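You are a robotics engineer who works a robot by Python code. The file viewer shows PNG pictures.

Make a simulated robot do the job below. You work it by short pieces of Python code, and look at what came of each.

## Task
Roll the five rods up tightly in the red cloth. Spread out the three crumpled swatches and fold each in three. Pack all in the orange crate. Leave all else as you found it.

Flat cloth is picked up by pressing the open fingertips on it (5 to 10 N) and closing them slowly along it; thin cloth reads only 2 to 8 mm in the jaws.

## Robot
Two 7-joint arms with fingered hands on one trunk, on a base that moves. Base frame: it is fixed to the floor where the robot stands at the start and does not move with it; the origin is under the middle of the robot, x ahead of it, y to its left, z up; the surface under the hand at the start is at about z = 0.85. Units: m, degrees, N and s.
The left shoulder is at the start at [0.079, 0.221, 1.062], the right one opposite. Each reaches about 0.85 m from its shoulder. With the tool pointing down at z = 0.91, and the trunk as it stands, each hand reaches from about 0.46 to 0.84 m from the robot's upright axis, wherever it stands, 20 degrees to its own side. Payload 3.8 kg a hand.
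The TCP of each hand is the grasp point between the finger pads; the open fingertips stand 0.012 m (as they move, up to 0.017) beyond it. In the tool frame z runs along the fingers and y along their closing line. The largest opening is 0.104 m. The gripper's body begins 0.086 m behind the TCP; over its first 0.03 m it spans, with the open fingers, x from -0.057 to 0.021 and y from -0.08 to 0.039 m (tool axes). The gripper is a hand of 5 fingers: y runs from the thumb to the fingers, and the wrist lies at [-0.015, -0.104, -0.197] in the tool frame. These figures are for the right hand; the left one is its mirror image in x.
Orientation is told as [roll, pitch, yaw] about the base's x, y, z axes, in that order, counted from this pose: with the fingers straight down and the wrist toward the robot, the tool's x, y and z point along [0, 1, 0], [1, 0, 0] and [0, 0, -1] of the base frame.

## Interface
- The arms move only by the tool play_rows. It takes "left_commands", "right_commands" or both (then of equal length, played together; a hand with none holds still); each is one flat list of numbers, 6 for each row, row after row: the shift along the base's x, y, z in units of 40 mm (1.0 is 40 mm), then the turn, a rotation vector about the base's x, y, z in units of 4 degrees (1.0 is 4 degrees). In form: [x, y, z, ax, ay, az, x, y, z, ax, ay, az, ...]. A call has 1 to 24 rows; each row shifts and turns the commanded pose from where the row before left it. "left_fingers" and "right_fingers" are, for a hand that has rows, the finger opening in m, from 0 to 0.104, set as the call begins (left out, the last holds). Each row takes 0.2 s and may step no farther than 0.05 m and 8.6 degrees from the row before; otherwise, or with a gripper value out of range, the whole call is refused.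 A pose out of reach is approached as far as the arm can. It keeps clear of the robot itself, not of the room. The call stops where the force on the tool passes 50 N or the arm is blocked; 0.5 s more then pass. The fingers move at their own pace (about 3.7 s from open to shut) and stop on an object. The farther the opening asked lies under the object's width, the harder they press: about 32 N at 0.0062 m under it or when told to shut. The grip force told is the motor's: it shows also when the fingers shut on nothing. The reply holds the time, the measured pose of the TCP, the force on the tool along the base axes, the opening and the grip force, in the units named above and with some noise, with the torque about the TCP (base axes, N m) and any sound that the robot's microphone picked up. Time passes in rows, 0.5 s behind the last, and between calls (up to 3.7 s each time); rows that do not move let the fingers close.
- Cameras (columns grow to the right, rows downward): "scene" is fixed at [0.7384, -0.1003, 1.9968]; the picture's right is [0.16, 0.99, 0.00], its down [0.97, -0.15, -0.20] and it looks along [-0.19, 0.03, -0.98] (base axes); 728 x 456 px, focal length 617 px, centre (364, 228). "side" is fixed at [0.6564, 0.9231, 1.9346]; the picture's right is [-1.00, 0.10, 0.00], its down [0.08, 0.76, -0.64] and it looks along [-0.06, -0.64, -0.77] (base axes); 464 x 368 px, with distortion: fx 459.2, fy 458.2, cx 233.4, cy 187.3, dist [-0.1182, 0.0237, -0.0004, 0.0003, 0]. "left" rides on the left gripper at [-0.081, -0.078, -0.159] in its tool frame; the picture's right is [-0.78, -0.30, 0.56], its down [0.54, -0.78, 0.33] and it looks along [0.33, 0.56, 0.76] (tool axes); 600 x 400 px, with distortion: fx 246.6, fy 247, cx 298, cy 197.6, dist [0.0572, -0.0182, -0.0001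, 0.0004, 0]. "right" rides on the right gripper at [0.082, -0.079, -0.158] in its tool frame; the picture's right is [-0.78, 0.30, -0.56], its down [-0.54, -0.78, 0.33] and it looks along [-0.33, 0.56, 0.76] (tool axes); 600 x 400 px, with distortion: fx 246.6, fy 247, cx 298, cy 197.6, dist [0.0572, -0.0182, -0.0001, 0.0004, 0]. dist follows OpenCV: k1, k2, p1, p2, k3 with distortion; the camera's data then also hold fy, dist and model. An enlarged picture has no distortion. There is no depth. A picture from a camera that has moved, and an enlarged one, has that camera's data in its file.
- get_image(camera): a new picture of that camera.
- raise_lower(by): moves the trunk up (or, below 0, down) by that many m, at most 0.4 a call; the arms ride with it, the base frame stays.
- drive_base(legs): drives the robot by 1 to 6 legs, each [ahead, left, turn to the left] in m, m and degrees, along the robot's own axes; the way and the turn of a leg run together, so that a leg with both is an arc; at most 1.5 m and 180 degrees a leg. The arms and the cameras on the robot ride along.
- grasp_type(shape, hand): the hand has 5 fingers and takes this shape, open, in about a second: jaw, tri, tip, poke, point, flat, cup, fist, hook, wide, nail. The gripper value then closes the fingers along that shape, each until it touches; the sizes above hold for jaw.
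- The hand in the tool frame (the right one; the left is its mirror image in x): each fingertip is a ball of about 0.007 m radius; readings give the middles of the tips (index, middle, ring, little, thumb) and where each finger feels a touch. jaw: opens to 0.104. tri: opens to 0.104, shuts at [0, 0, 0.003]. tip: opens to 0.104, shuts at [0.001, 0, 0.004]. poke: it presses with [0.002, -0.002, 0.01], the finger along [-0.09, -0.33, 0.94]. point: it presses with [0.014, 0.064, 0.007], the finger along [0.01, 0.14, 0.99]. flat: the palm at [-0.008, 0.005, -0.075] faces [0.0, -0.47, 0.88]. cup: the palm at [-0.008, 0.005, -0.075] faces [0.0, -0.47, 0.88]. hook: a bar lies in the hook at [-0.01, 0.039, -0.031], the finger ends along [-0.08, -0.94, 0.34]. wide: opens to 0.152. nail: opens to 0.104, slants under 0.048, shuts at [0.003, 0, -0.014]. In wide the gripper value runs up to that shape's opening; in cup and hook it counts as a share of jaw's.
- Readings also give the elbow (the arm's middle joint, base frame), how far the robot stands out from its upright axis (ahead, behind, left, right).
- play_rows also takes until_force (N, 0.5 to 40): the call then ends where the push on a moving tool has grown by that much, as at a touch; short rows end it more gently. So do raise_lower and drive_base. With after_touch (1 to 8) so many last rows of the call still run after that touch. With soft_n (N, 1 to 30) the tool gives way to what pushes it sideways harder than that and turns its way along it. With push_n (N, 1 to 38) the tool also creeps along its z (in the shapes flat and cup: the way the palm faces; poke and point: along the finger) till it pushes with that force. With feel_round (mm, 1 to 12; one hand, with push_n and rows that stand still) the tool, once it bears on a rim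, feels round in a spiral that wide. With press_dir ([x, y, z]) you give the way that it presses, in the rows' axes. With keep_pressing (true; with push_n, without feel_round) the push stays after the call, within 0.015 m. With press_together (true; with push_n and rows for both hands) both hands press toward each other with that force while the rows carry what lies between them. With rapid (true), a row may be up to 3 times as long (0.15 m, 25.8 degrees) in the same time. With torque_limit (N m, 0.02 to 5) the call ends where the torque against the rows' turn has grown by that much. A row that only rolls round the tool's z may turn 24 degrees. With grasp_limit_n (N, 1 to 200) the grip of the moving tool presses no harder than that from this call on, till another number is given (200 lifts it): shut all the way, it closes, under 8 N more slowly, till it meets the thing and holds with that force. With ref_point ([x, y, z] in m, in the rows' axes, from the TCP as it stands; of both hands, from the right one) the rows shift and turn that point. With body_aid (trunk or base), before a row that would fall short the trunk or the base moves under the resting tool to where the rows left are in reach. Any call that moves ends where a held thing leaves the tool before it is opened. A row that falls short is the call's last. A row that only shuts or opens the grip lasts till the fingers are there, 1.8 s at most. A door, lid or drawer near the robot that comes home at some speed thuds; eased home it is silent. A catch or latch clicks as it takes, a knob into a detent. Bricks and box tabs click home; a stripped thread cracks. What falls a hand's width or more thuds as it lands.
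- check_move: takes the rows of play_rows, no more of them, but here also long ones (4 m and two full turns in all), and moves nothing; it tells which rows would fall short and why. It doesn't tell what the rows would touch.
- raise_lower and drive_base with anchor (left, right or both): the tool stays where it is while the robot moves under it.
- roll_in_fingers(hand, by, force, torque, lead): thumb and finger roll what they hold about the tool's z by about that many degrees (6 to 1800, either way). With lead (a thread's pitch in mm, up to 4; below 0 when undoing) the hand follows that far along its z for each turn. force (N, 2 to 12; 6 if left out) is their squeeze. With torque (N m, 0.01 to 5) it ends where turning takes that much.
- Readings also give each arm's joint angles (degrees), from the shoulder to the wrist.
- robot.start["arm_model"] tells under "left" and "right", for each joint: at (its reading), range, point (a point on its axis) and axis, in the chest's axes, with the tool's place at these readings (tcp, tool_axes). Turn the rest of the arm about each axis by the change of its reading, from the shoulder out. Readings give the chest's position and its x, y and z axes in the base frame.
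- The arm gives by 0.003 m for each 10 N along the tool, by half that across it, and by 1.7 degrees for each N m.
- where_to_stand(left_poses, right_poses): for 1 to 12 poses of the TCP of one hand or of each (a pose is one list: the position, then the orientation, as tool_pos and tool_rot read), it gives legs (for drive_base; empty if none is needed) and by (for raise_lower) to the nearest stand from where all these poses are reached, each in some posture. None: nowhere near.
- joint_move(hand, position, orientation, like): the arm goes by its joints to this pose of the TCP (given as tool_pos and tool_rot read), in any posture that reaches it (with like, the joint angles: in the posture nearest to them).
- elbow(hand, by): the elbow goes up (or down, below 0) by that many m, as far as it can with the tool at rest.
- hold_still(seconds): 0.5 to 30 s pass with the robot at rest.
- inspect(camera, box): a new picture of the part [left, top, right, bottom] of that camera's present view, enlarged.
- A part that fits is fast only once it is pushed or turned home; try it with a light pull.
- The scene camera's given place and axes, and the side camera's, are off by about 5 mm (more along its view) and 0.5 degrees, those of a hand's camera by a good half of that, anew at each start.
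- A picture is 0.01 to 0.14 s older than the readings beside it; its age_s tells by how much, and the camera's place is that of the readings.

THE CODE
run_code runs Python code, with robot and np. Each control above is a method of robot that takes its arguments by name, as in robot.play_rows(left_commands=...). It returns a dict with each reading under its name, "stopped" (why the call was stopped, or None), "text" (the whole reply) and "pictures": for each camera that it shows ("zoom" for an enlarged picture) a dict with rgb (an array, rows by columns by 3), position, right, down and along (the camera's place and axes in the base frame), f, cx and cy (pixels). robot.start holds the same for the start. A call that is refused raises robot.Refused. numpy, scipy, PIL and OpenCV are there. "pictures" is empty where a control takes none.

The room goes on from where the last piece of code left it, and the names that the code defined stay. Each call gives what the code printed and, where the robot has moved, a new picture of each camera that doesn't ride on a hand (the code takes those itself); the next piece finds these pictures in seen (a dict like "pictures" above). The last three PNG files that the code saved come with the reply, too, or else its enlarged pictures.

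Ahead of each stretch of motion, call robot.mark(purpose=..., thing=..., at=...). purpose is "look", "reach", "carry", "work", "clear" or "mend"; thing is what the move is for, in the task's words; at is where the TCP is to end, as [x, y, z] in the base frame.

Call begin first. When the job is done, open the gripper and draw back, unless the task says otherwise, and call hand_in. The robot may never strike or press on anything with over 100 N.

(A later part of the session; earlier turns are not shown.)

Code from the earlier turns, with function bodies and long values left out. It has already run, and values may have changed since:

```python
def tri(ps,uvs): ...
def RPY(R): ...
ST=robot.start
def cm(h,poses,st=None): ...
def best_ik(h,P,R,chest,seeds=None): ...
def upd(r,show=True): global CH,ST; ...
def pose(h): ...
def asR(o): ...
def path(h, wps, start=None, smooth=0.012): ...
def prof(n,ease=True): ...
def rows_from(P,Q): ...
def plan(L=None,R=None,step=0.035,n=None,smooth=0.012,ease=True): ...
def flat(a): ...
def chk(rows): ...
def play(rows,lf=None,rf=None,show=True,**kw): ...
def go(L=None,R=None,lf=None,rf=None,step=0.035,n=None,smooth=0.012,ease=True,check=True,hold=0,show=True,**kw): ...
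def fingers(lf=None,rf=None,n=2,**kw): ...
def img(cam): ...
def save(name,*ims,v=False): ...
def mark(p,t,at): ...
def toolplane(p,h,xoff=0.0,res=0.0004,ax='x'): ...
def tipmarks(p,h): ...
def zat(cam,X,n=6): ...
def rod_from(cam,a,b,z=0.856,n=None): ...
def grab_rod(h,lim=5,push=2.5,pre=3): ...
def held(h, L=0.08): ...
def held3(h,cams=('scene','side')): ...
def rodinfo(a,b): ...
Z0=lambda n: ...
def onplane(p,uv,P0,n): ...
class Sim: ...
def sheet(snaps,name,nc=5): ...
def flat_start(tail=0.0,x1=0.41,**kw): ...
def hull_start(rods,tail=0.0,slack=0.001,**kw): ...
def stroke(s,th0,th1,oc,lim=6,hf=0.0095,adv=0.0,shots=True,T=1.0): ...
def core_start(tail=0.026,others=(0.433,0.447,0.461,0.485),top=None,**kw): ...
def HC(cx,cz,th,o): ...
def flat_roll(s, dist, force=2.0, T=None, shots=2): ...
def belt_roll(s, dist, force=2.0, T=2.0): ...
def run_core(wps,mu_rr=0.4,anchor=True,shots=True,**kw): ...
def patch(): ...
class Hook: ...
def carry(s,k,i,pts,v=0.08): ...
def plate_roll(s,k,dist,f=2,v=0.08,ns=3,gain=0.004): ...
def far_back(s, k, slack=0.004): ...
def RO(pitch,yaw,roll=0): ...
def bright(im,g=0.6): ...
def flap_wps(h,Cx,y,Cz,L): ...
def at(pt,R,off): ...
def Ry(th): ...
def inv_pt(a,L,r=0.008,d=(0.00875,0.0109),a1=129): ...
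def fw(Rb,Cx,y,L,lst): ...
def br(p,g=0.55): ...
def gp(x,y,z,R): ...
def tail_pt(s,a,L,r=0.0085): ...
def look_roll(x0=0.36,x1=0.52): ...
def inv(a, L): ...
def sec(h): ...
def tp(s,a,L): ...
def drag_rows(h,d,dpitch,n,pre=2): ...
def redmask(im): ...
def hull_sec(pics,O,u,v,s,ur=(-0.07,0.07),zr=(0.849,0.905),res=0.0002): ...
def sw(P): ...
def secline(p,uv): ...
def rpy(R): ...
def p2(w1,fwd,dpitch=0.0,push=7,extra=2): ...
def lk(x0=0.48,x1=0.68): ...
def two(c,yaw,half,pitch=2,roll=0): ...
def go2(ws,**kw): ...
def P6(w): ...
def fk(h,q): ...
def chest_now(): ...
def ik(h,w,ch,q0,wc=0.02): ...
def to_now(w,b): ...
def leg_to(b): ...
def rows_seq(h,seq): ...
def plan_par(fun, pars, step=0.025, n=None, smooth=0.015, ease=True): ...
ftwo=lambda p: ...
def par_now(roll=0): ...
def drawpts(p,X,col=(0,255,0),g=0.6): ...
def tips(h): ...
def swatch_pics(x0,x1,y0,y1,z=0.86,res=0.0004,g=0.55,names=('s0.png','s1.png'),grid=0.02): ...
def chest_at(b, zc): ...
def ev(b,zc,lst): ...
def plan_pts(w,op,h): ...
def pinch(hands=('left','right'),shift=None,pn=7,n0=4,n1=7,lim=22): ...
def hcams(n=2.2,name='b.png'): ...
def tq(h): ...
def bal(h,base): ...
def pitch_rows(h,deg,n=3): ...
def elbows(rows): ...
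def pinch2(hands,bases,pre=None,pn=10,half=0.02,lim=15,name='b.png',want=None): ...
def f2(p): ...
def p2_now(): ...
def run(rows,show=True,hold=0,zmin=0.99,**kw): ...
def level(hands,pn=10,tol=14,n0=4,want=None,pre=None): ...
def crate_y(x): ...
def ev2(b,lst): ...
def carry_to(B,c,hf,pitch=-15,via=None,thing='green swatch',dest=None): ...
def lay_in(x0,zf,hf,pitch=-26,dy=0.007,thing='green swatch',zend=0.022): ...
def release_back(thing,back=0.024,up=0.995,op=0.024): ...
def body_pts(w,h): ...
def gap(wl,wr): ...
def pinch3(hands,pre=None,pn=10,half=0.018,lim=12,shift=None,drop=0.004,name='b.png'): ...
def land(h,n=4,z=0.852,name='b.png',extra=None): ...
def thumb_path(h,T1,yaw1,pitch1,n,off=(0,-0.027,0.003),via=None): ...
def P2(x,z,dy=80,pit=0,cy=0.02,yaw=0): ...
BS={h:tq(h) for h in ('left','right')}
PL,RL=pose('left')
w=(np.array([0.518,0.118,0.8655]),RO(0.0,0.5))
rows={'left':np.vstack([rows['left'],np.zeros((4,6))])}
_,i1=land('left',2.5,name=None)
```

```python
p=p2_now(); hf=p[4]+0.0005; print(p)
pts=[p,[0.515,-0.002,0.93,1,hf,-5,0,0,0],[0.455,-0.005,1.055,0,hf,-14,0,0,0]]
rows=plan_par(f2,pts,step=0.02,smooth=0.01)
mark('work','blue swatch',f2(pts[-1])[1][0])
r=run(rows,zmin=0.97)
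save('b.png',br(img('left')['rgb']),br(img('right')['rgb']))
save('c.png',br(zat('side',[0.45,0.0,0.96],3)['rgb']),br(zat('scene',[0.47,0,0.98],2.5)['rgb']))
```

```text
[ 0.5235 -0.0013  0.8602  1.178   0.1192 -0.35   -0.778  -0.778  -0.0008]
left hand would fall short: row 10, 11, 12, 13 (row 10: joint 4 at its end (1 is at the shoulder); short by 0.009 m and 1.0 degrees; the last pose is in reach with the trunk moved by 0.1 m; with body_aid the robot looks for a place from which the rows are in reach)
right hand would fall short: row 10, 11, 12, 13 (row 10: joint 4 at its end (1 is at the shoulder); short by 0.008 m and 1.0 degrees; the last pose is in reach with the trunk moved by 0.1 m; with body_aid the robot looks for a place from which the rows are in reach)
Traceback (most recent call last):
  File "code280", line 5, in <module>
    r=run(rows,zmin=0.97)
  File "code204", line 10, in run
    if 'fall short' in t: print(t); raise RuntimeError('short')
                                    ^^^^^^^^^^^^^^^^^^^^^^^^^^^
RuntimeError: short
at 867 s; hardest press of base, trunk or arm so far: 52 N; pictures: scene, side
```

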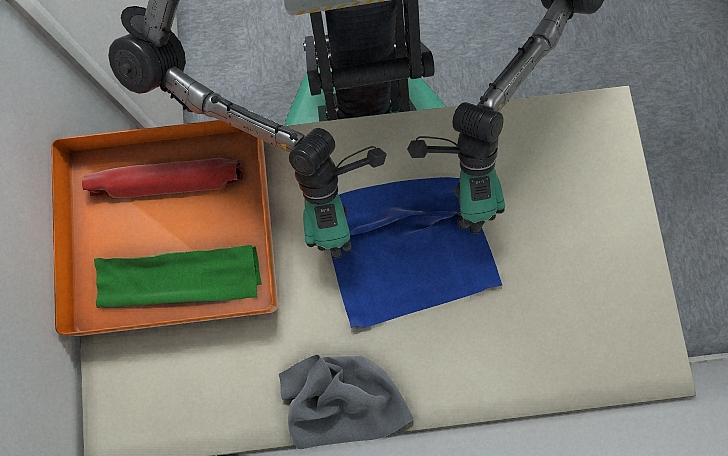

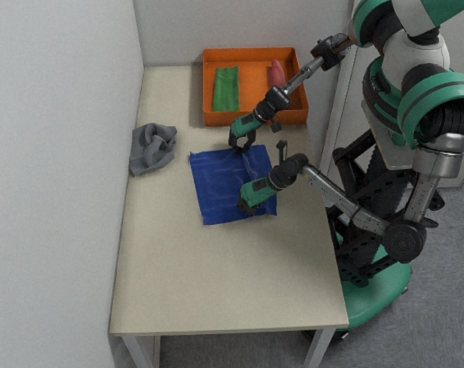

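```python
pts=[p,[0.521,-0.002,0.93,1,hf,-5,0,0,0],[0.500,-0.005,1.055,0,hf,-13,0,0,0]]
rows=plan_par(f2,pts,step=0.02,smooth=0.01)
mark('work','blue swatch',f2(pts[-1])[1][0])
r=run(rows,zmin=0.97)
save('b.png',br(img('left')['rgb']),br(img('right')['rgb']))
save('c.png',br(zat('side',[0.50,0.0,0.96],3)['rgb']),br(zat('scene',[0.52,0,0.98],2.5)['rgb']))
```

```text
left elbow end [0.22 0.37 1.04] min z 1.02 min y 0.37 [ 22  34 -33 142   7 -98  46]
right elbow end [ 0.23 -0.4   1.07] min z 1.05 min y -0.41 [ 28  42 -39 142  13 -96  55]
t=869.5 stopped=None base [0.0892, -0.0044, -0.1]
  l [0.4982, 0.1151, 1.0519] [-0.1, -12.5, 0.3] F [0.2, 0.2, -0.5] open 0.0033 grip 12.7 elb [0.22 0.36 1.03]
  r [0.4996, -0.1243, 1.0521] [-0.1, -12.6, 0.3] F [-0.9, -0.3, 0.1] open 0.007 grip 12.1 elb [ 0.23 -0.4   1.07]
  > left joints allow a turn about the tool's z of: [250.0, -50.0]
  > right joints allow a turn about the tool's z of: [20.0, -250.0]
  > hardest press of base, trunk or arm so far: 52 N
  > stops so far: 1
at 871 s; hardest press of base, trunk or arm so far: 52 N; pictures: scene, side, b.png, c.png
```

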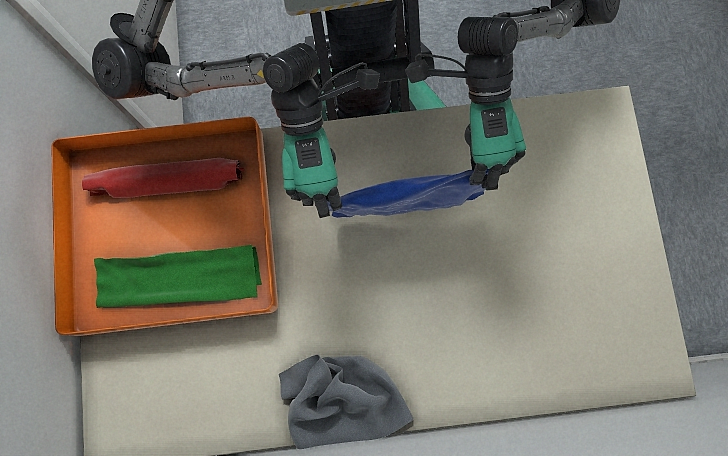

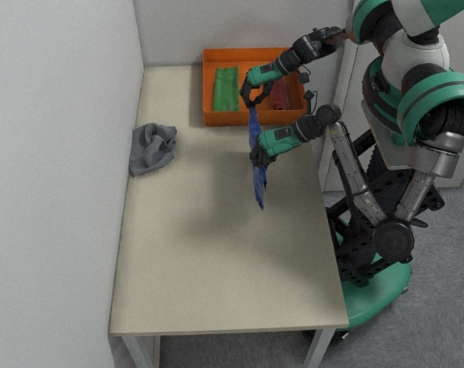

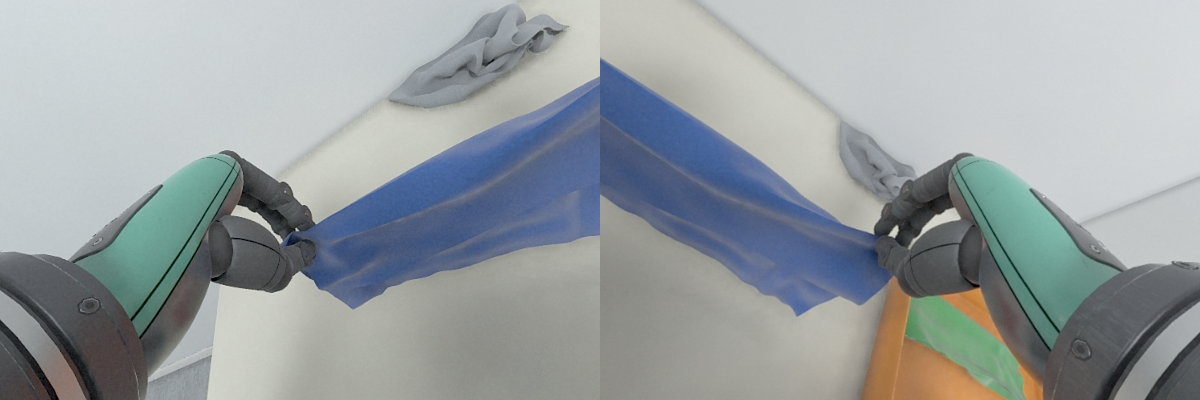

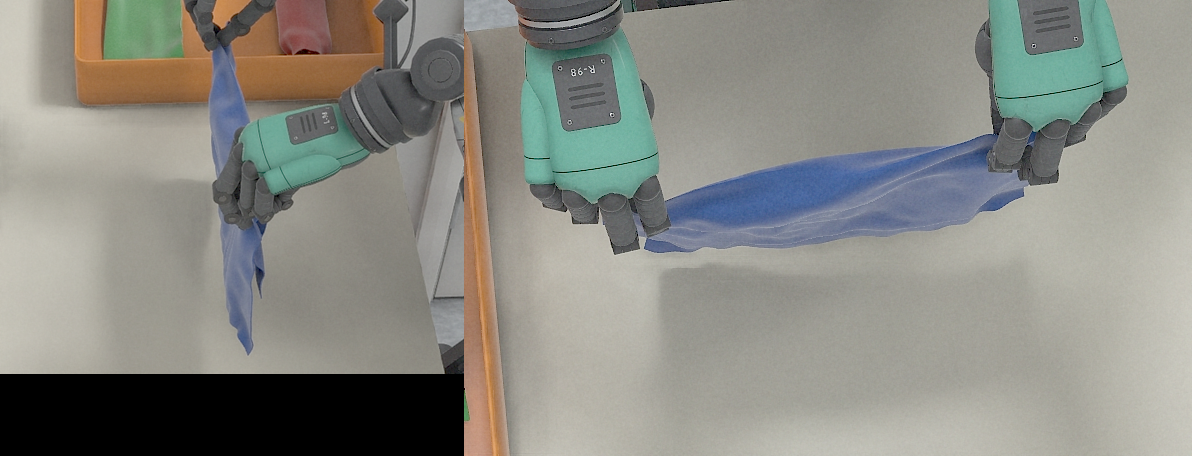

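```python
zd=zat('side',[0.50,0.13,0.89],6); zs=zat('scene',[0.50,0.13,0.88],6); zs2=zat('scene',[0.50,-0.13,0.88],6); zr=zat('right',[0.50,-0.14,0.9],3)
save('a.png',br(zd['rgb']),br(zs['rgb'])); save('b.png',br(zr['rgb']),br(zs2['rgb']))
```

```text
at 871 s; hardest press of base, trunk or arm so far: 52 N; pictures: a.png, b.png
```

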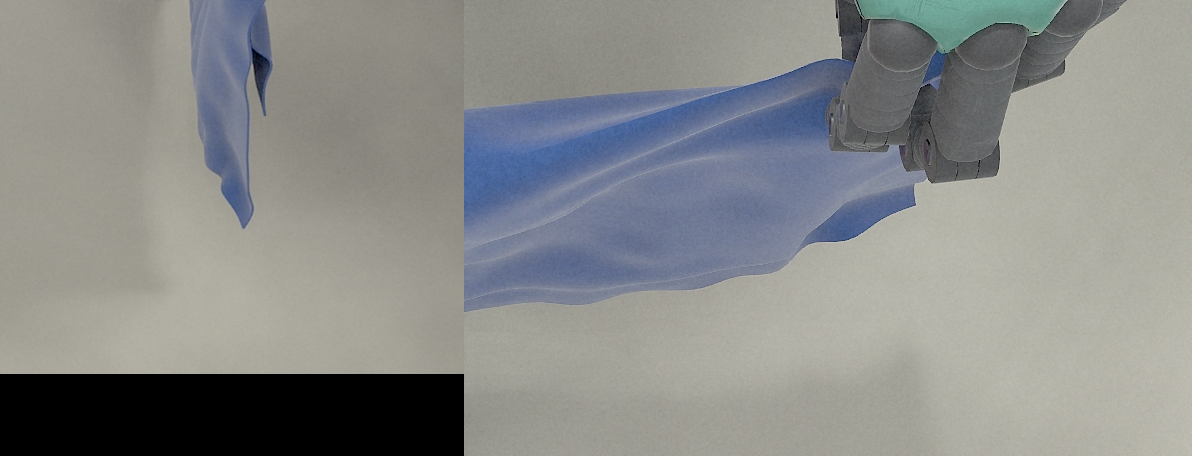

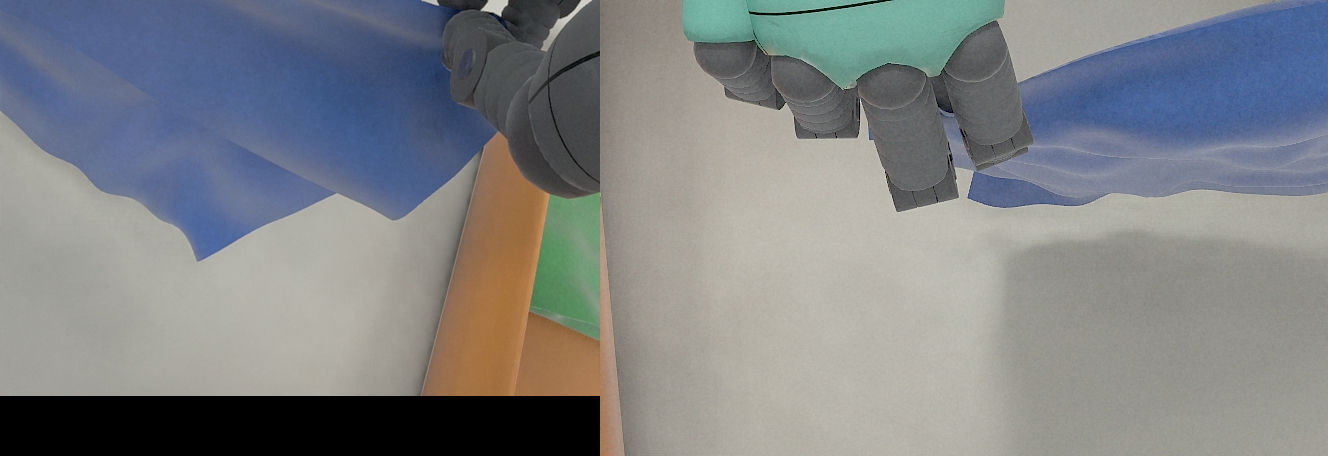

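```python
print(tri([zd,zs],[(245,228),(915-464,205)])); print(tri([zr,zs2],[(199,261),(968-600,199)]))
```

```text
(array([0.4985, 0.1546, 0.8923]), [np.float64(0.0005659916175745106), np.float64(0.0005659916175742929)])
(array([ 0.4831, -0.1281,  0.8451]), [np.float64(0.0010073619330746891), np.float64(0.001007361933074708)])
at 871 s; hardest press of base, trunk or arm so far: 52 N; pictures: none, as the robot has not moved
```

```python
p=p2_now()
pts=[p,[0.502,-0.005,1.027,0,hf,-13,0,0,-0.024],[0.53,-0.005,1.012,0,hf,-10,0,0,-0.024],[0.612,-0.005,0.945,3,hf,-1,-3,-3,-0.012],[0.680,-0.005,0.892,5,hf,10,-5,-5,0],[0.687,-0.005,0.878,5,hf,14,-5,-5,0]]
rows=plan_par(f2,pts,step=0.02,smooth=0.006)
print(chk(plan_par(f2,pts+[[0.712,-0.005,0.880,2,hf,13,-2,-2,0]],step=0.025,smooth=0.003)))
mark('work','blue swatch',f2(pts[-1])[1][0])
r=run(rows,zmin=0.97)
save('b.png',br(img('left')['rgb']),br(img('right')['rgb']))
swatch_pics(0.44,0.76,-0.19,0.19,res=0.0005,z=0.853)
```

```text
every row is in reach
left elbow end [0.32 0.27 1.07] min z 1.03 min y 0.27 [ 45  13 -36  69  22 -78  28]
right elbow end [ 0.34 -0.28  1.09] min z 1.06 min y -0.40 [ 51  14 -43  61  28 -74  29]
t=875.3 stopped=None base [0.0892, -0.0044, -0.1]
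  l [0.6767, 0.1141, 0.8779] [0.0, 13.7, -0.4] F [-0.1, -0.6, 0.0] open 0.0033 grip 11.6 elb [0.32 0.27 1.07]
  r [0.6976, -0.1242, 0.8785] [-0.2, 13.8, -0.1] F [0.5, -0.2, -0.7] open 0.007 grip 11.7 elb [ 0.34 -0.28  1.09]
  > left joints allow a turn about the tool's z of: [70.0, -60.0]
  > right joints allow a turn about the tool's z of: [50.0, -50.0]
  > hardest press of base, trunk or arm so far: 52 N
  > stops so far: 1
at 875 s; hardest press of base, trunk or arm so far: 52 N; pictures: scene, side, b.png, s0.png, s1.png
```

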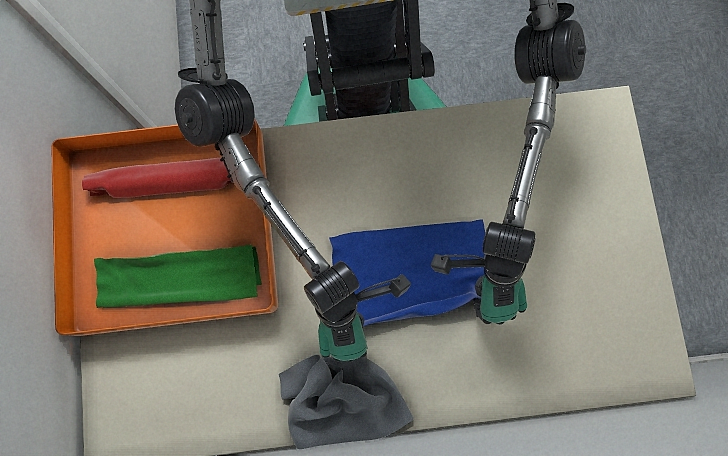

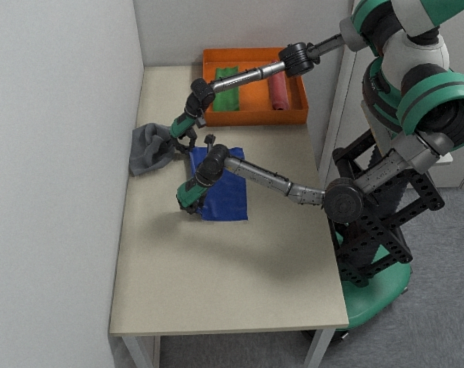

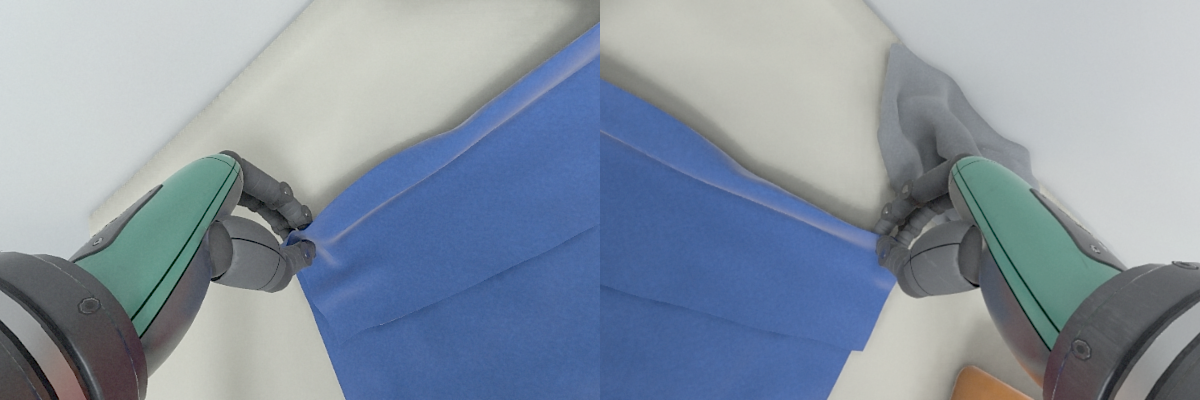

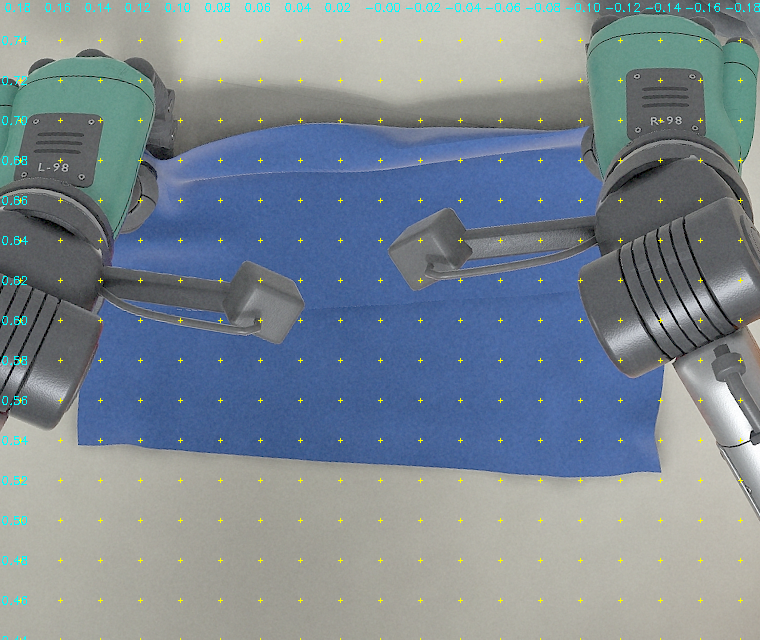

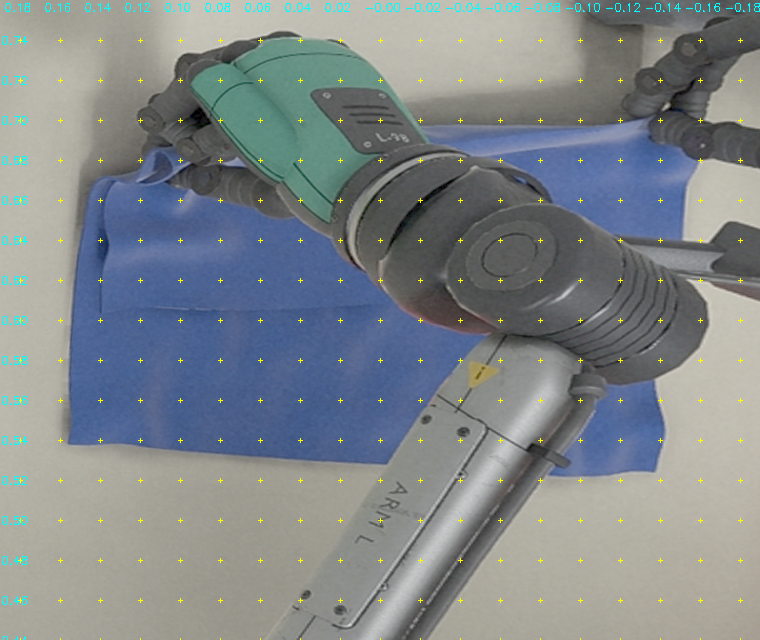

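```python
p=p2_now()
a=plan_par(f2,[p,[0.716,-0.004,0.879,-0.5,hf,13,0.5,0.5,-0.003]],n=6,ease=False)
a={h:np.vstack([np.zeros((1,6)),v]) for h,v in a.items()}
mark('work','blue swatch',[0.715,-0.124,0.88])
r=run(a,lf=0.04,rf=0.04,show=False)
p=p2_now()
rows=plan_par(f2,[p,[0.717,-0.003,0.925,-1,hf,9,0,0,0],[0.665,0.0,0.925,-2,hf,3,0,0,0],[0.628,0.003,0.91,-2,hf,0,0,0,0]],step=0.02,smooth=0.008)
mark('reach','blue swatch',[0.62,-0.118,0.865])
r=run(rows,hold=2)
BS={h:tq(h) for h in ('left','right')}
swatch_pics(0.48,0.76,-0.19,0.19,res=0.0005,z=0.853,grid=0.01); hcams(1.3)
```

```text
left elbow end [0.35 0.24 1.1 ] min z 1.08 min y 0.24 [ 52   9 -37  54  23 -72  24]
right elbow end [ 0.35 -0.26  1.1 ] min z 1.10 min y -0.27 [ 54  12 -43  55  29 -71  27]
left elbow end [0.26 0.32 1.04] min z 1.04 min y 0.26 [ 30  24 -35  98  15 -76  35]
right elbow end [ 0.27 -0.34  1.05] min z 1.05 min y -0.34 [ 35  27 -44  99  16 -78  46]
t=880.6 stopped=None base [0.0893, -0.0044, -0.1]
  l [0.632, 0.1227, 0.9104] [0.2, 0.0, -1.8] F [0.0, 0.0, -0.4] open 0.0398 grip 0.0 elb [0.26 0.32 1.04]
  r [0.6228, -0.1173, 0.9096] [0.1, 0.1, -2.1] F [0.5, 0.0, 0.2] open 0.0385 grip 0.0 elb [ 0.27 -0.34  1.05]
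  > left_mean force: [0.12, 0.03, -0.32]
  > right_mean force: [0.2, -0.11, 0.34]
  > left joints allow a turn about the tool's z of: [130.0, -130.0]
  > right joints allow a turn about the tool's z of: [100.0, -140.0]
  > hardest press of base, trunk or arm so far: 52 N
  > stops so far: 1
at 881 s; hardest press of base, trunk or arm so far: 52 N; pictures: scene, side, s0.png, s1.png, b.png
```

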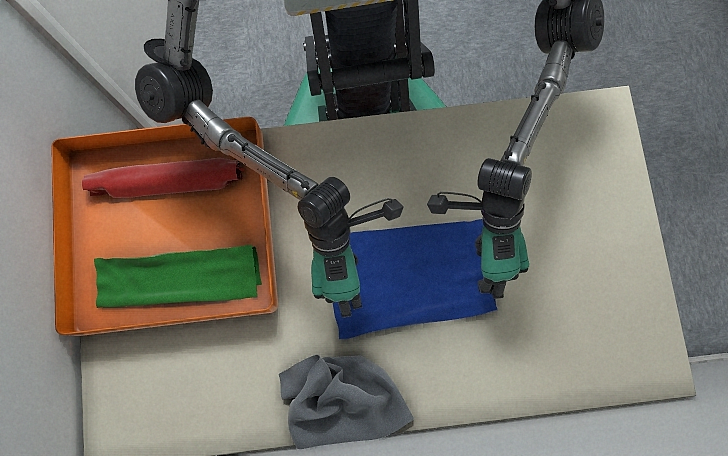

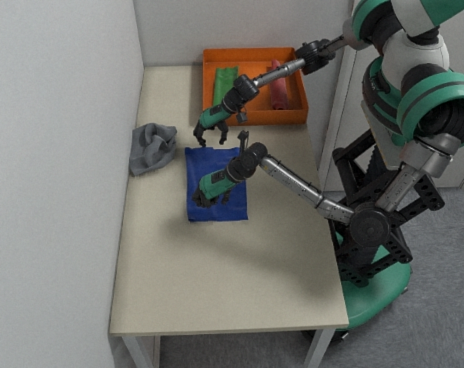

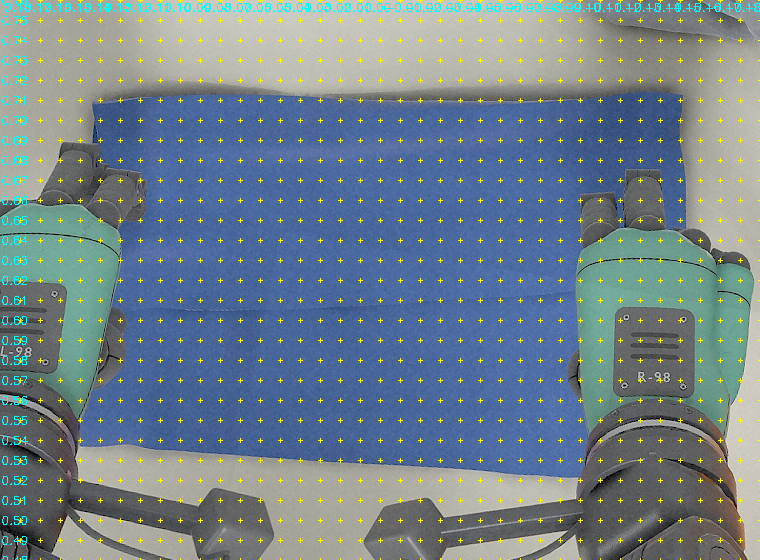

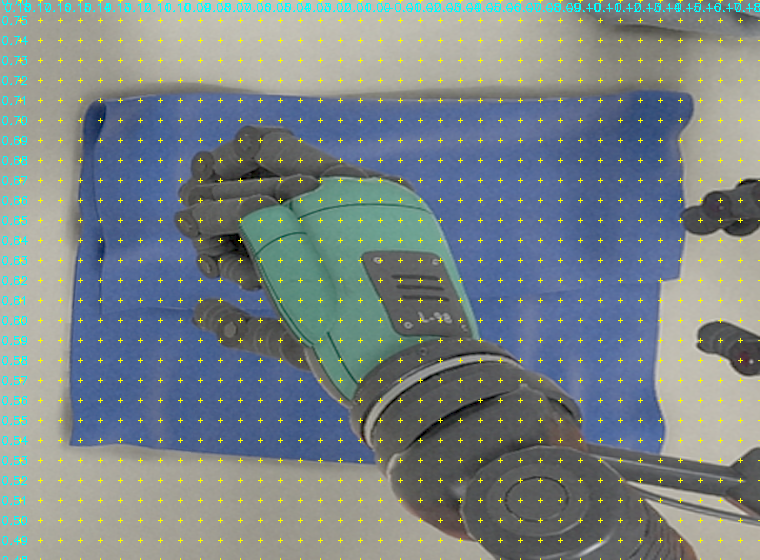

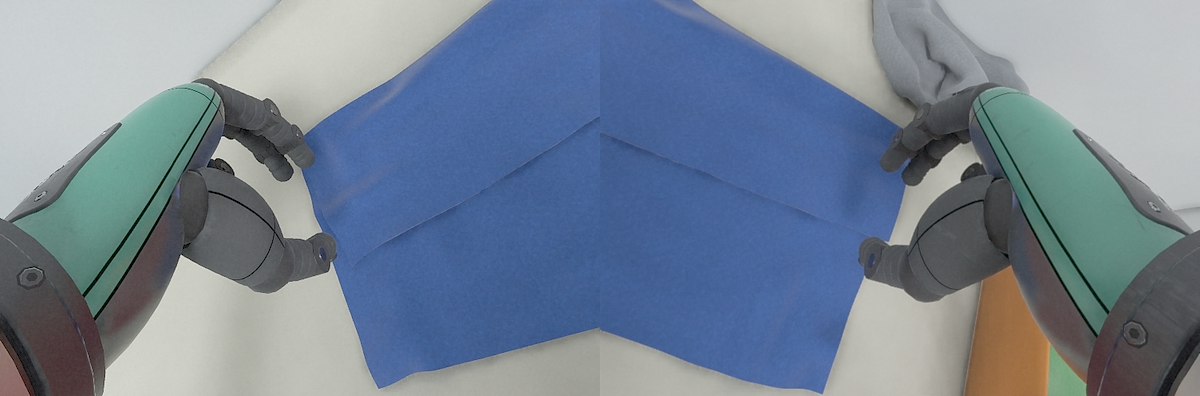

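```python
wl=(np.array([0.616,0.117,0.867]),RO(-0.7,0)); wr=(np.array([0.616,-0.120,0.867]),RO(-0.9,0))
mark('work','blue swatch',wr[0])
r=run(plan(L=[wl],R=[wr],n=4),show=False)
r=pinch2(('left','right'),BS,lim=12)
```

```text
left elbow end [0.24 0.32 1.02] min z 1.02 min y 0.32 [ 26  25 -38  98  10 -71  40]
right elbow end [ 0.26 -0.35  1.04] min z 1.04 min y -0.35 [ 31  30 -46  98  14 -70  47]
left tool dF [  1.2  -0.1 -10.1] dT [0.15  0.001 0.01 ] load centre y -14.7 x -1.2 mm
right tool dF [-1.2 -1.  -9.5] dT [-0.12  0.02  0.01] load centre y 13.8 x 3.5 mm
  pitch [[0.0, -1.1, 0.3], [0.0, -1.1, 0.0]] [0.8608, 0.8611]
left tool dF [  0.6   1.6 -11.7] dT [-0.05  -0.06  -0.012] load centre y 2.7 x -5.7 mm
  open 0.0132
right tool dF [  0.    1.6 -10.6] dT [-0.16   0.09  -0.008] load centre y 13.4 x 8.4 mm
  open 0.0103
left open 0.0089 grip 11.8 [0.6168, 0.1165, 0.8593] [-0.0084, 0.0088, 0.0035] [0.0095, 0.0075, 0.0024] [-0.001, -0.0068, 0.0011]
right open 0.0069 grip 12.0 [0.6169, -0.1195, 0.8604] [0.0093, 0.0078, 0.002] [-0.009, 0.0074, 0.0021] [0.0, -0.0063, 0.0007]
at 888 s; hardest press of base, trunk or arm so far: 52 N; pictures: scene, side, a.png, b.png
```

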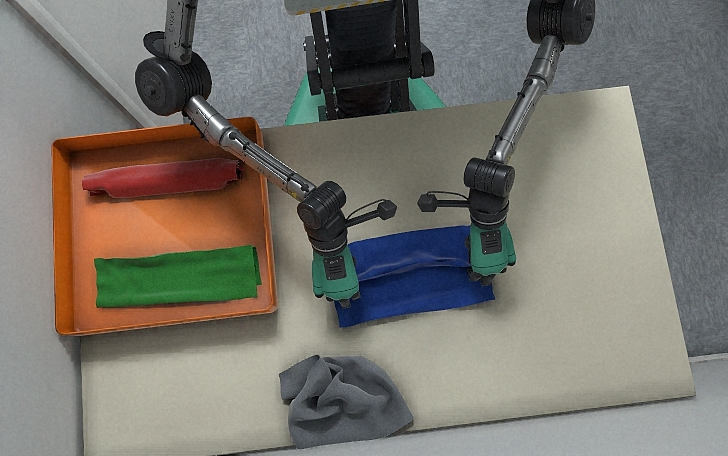

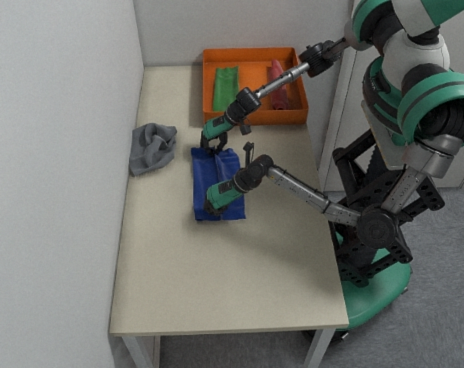

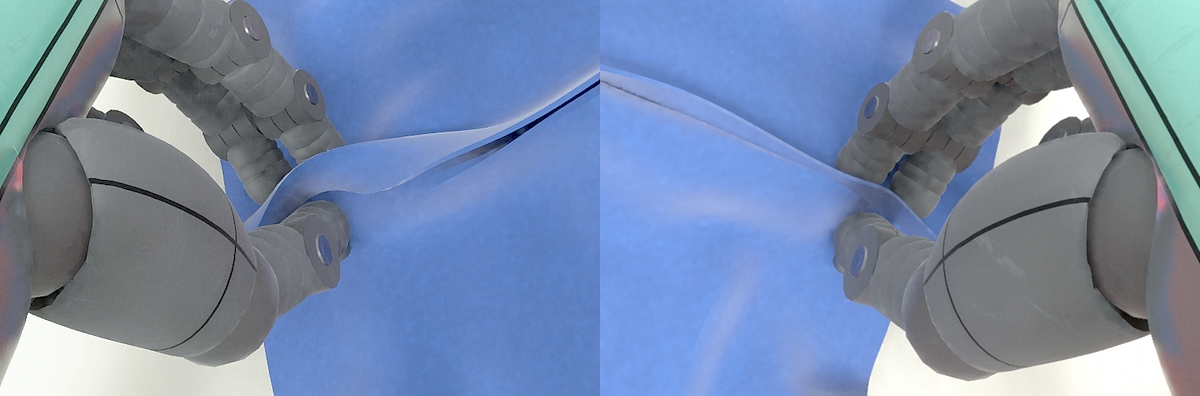

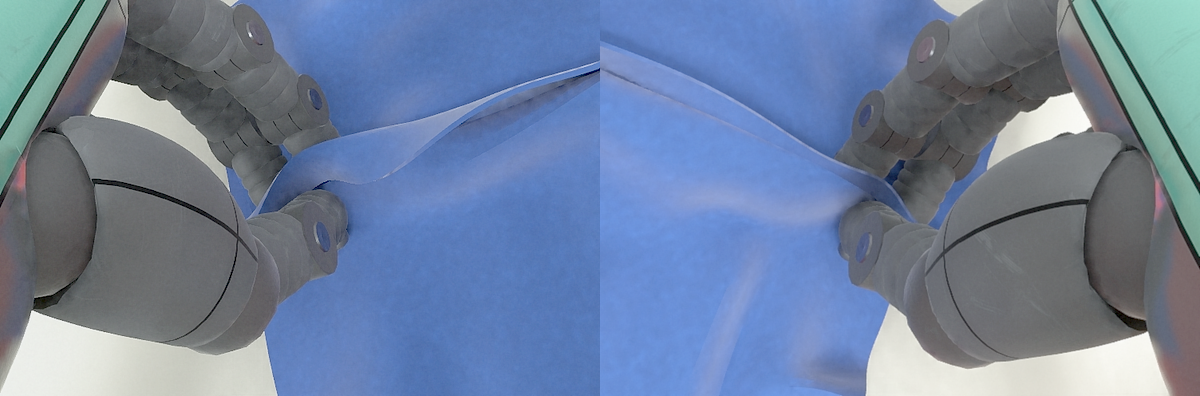

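```python
p=p2_now(); hf=p[4]+0.0003; print(p)
pts=[p,[0.617,-0.002,0.90,0,hf,-3,0,0,0],[0.618,-0.002,0.975,0,hf,-12,0,0,0]]
rows=plan_par(f2,pts,step=0.016,smooth=0.01)
mark('work','blue swatch',f2(pts[-1])[1][0])
r=run(rows,zmin=0.97)
hcams(1.3)
save('c.png',br(zat('side',[0.62,0.04,0.93],4)['rgb']),br(zat('scene',[0.62,0.0,0.95],2.8)['rgb']))
```

```text
[ 0.6169 -0.0015  0.8599  0.0243  0.118  -1.2     0.1757 -0.0243 -0.0011]
left elbow end [0.24 0.34 1.03] min z 1.03 min y 0.33 [ 27  28 -35 113   6 -78  42]
right elbow end [ 0.26 -0.37  1.06] min z 1.05 min y -0.37 [ 33  33 -43 113  10 -77  49]
t=890.0 stopped=None base [0.0892, -0.0044, -0.1]
  l [0.6173, 0.1165, 0.9724] [0.1, -11.6, -0.1] F [-0.3, 0.4, -0.2] open 0.0087 grip 12.7 elb [0.24 0.34 1.03]
  r [0.618, -0.1204, 0.9707] [-0.3, -11.8, 0.0] F [-0.7, -0.7, -0.4] open 0.005 grip 11.8 elb [ 0.26 -0.37  1.05]
  > left joints allow a turn about the tool's z of: [220.0, -90.0]
  > right joints allow a turn about the tool's z of: [90.0, -220.0]
  > hardest press of base, trunk or arm so far: 52 N
  > stops so far: 1
at 891 s; hardest press of base, trunk or arm so far: 52 N; pictures: scene, side, b.png, c.png
```

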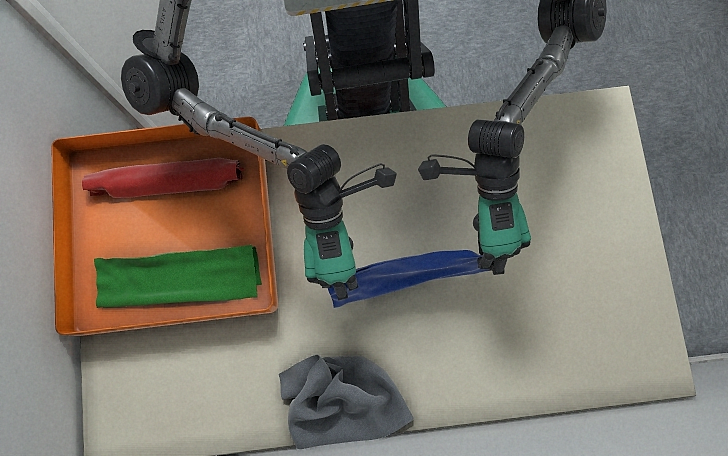

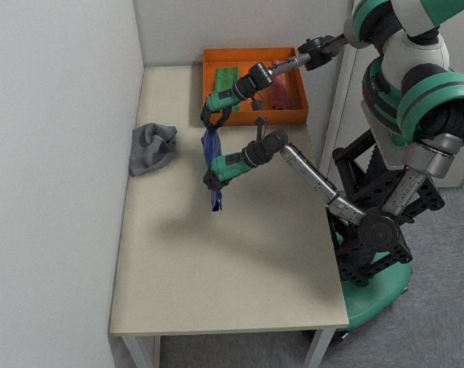

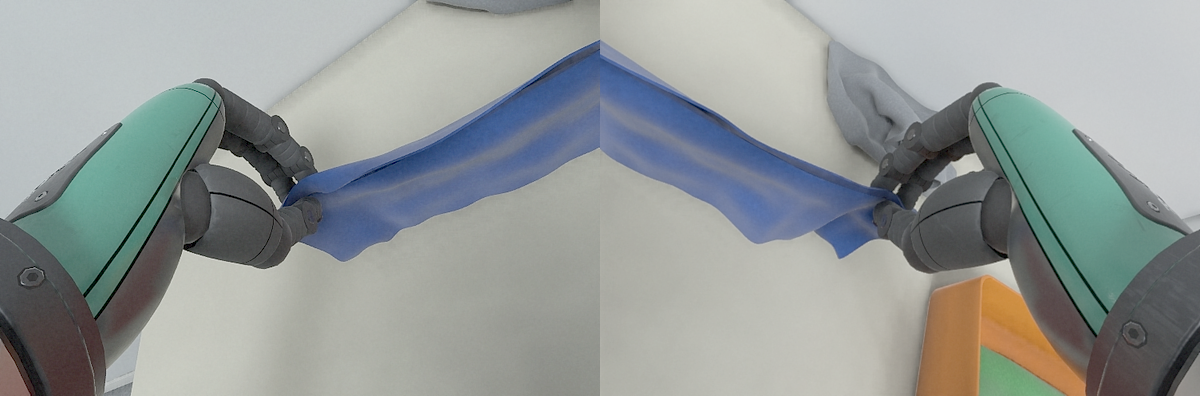

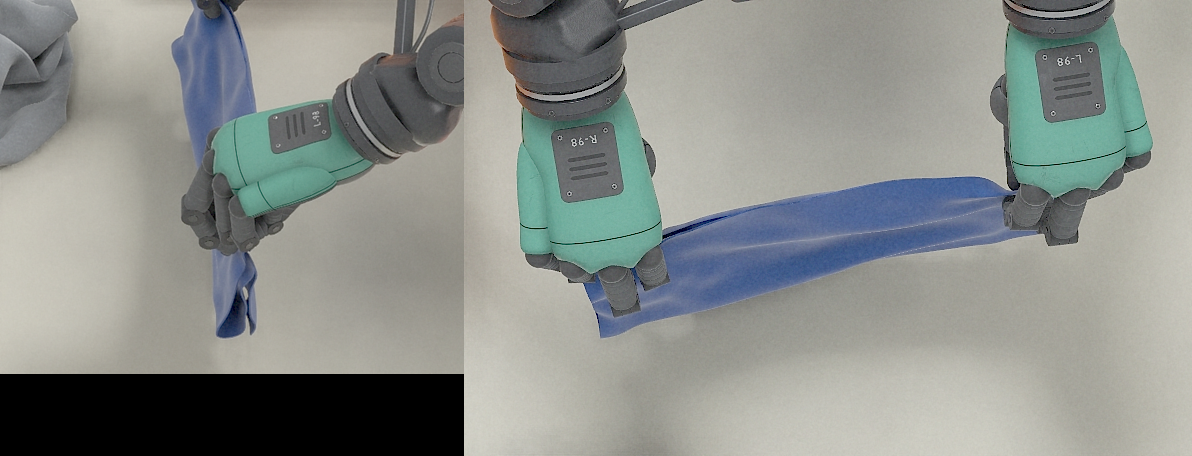

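```python
z1=zat('right',[0.615,-0.11,0.92],3.2); z2=zat('left',[0.615,-0.10,0.92],3)
save('a.png',br(z1['rgb']),br(z2['rgb']))
save('c.png',br(zat('side',[0.62,-0.11,0.92],6)['rgb']),br(zat('scene',[0.62,-0.12,0.92],6)['rgb']))
```

```text
at 891 s; hardest press of base, trunk or arm so far: 52 N; pictures: a.png, c.png
```

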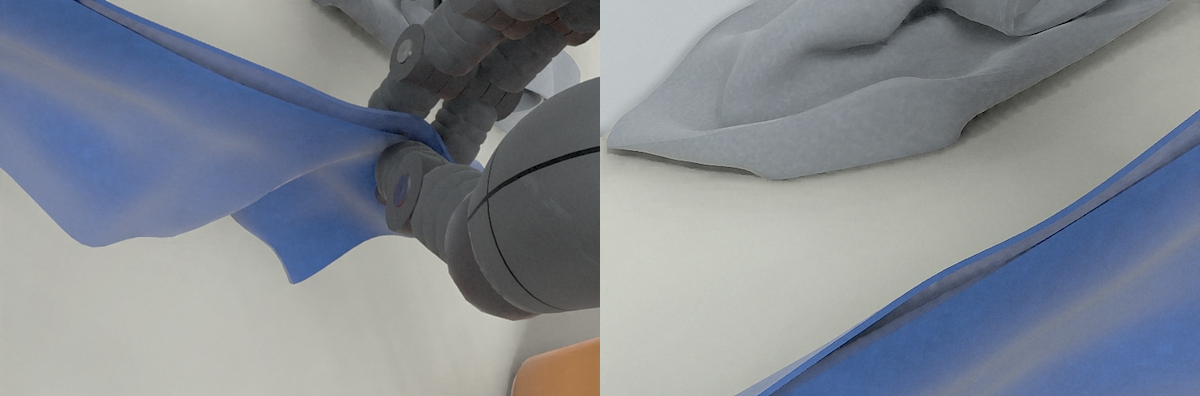

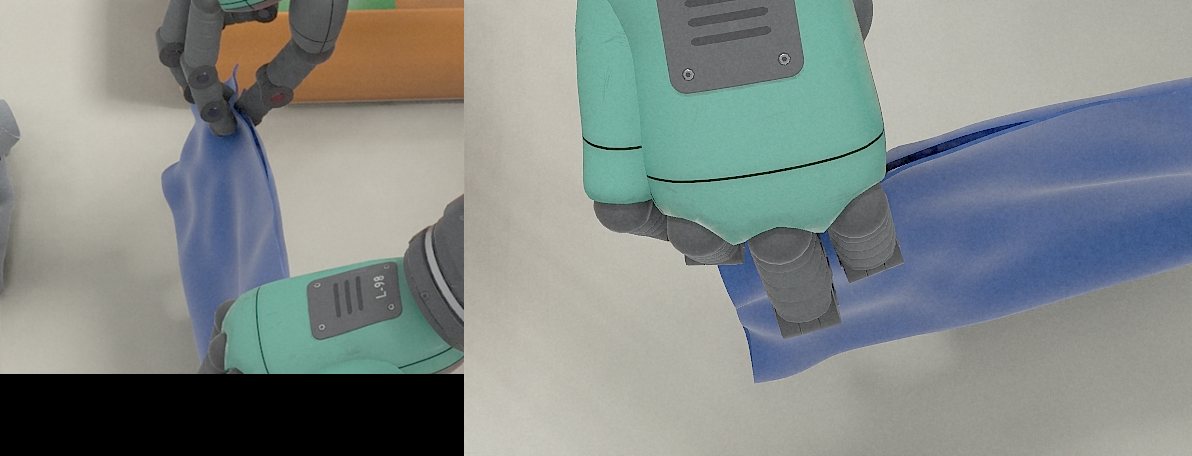

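```python
p=p2_now()
pts=[p,[0.614,-0.002,0.945,0,hf,-14,0,0,0],[0.555,-0.002,0.895,0,hf,-22,0,0,0],[0.525,-0.002,0.872,0,hf,-28,0,0,0]]
rows=plan_par(f2,pts,step=0.016,smooth=0.006)
mark('work','blue swatch',f2(pts[-1])[1][0])
r=run(rows,zmin=0.96,hold=2)
hcams(1.3)
swatch_pics(0.44,0.70,-0.19,0.19,res=0.0005,z=0.855,grid=0.02)
```

```text
left elbow end [0.11 0.37 1.01] min z 1.01 min y 0.34 [ -3  34 -40 120 -34 -54  66]
right elbow end [ 0.14 -0.4   1.03] min z 1.03 min y -0.40 [  5  41 -50 120 -33 -59  75]
t=893.5 stopped=None base [0.0892, -0.0044, -0.1]
  l [0.5249, 0.1161, 0.8713] [0.1, -28.0, -0.1] F [-0.1, 0.9, 0.5] open 0.0087 grip 11.6 elb [0.11 0.37 1.01]
  r [0.5241, -0.1202, 0.8719] [0.0, -27.7, 0.1] F [-1.2, -1.0, 0.6] open 0.005 grip 12.4 elb [ 0.14 -0.4   1.03]
  > left_mean force: [-0.39, 0.83, 0.58]
  > right_mean force: [-1.28, -0.64, 0.46]
  > left joints allow a turn about the tool's z of: [300.0, -60.0]
  > right joints allow a turn about the tool's z of: [100.0, -300.0]
  > hardest press of base, trunk or arm so far: 52 N
  > stops so far: 1
at 894 s; hardest press of base, trunk or arm so far: 52 N; pictures: scene, side, b.png, s0.png, s1.png
```

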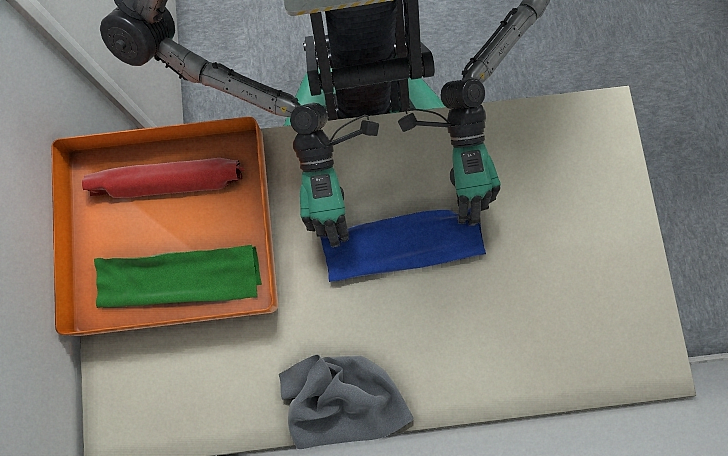

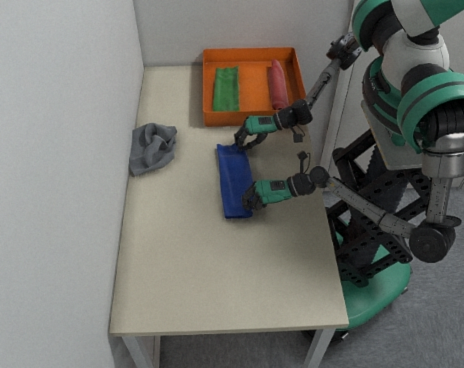

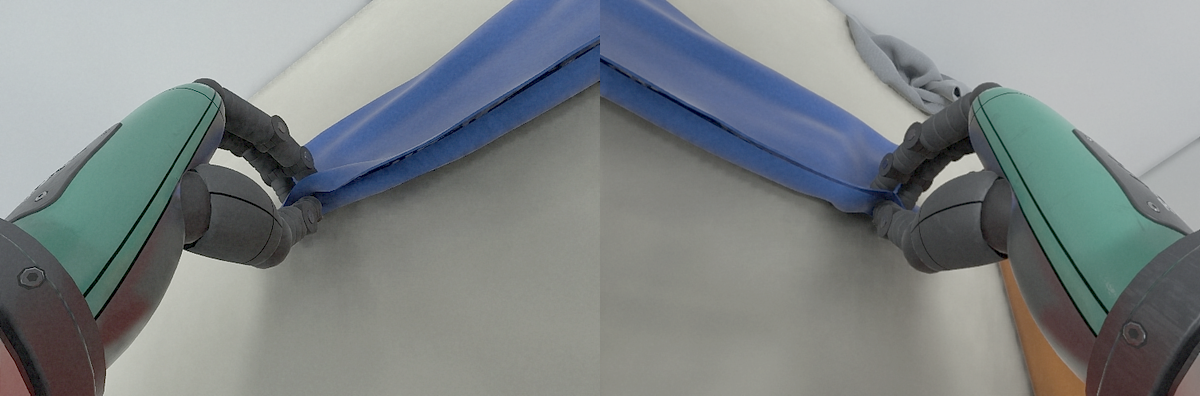

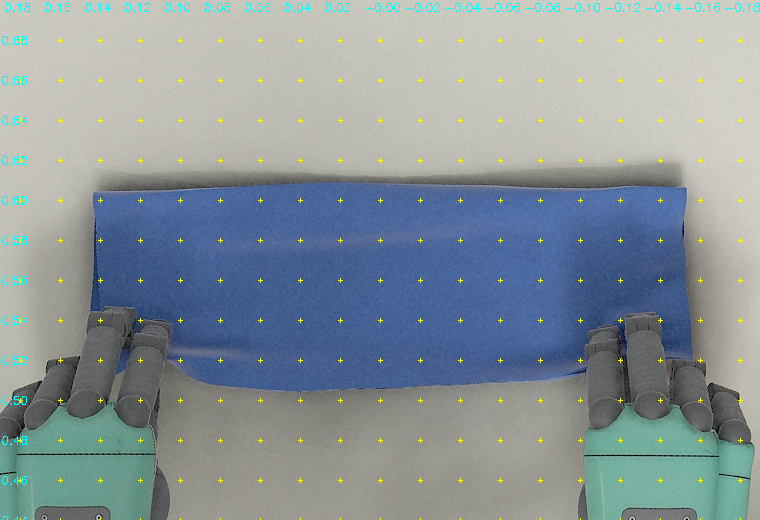

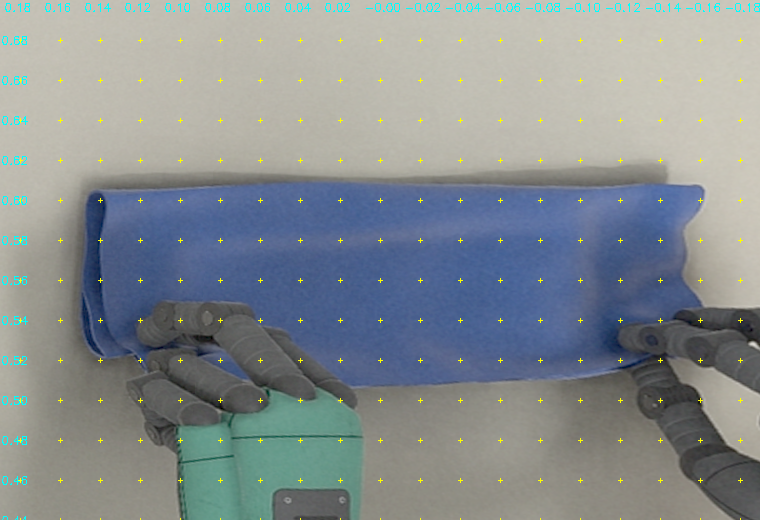

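```python
swatch_pics(0.26,0.68,-0.66,-0.20,res=0.0005,z=0.862,grid=0.02)
print([crate_y(x) for x in (0.42,0.5,0.6)])
```

```text
[-0.427921, -0.431041, -0.43494099999999997]
at 894 s; hardest press of base, trunk or arm so far: 52 N; pictures: s0.png, s1.png
```

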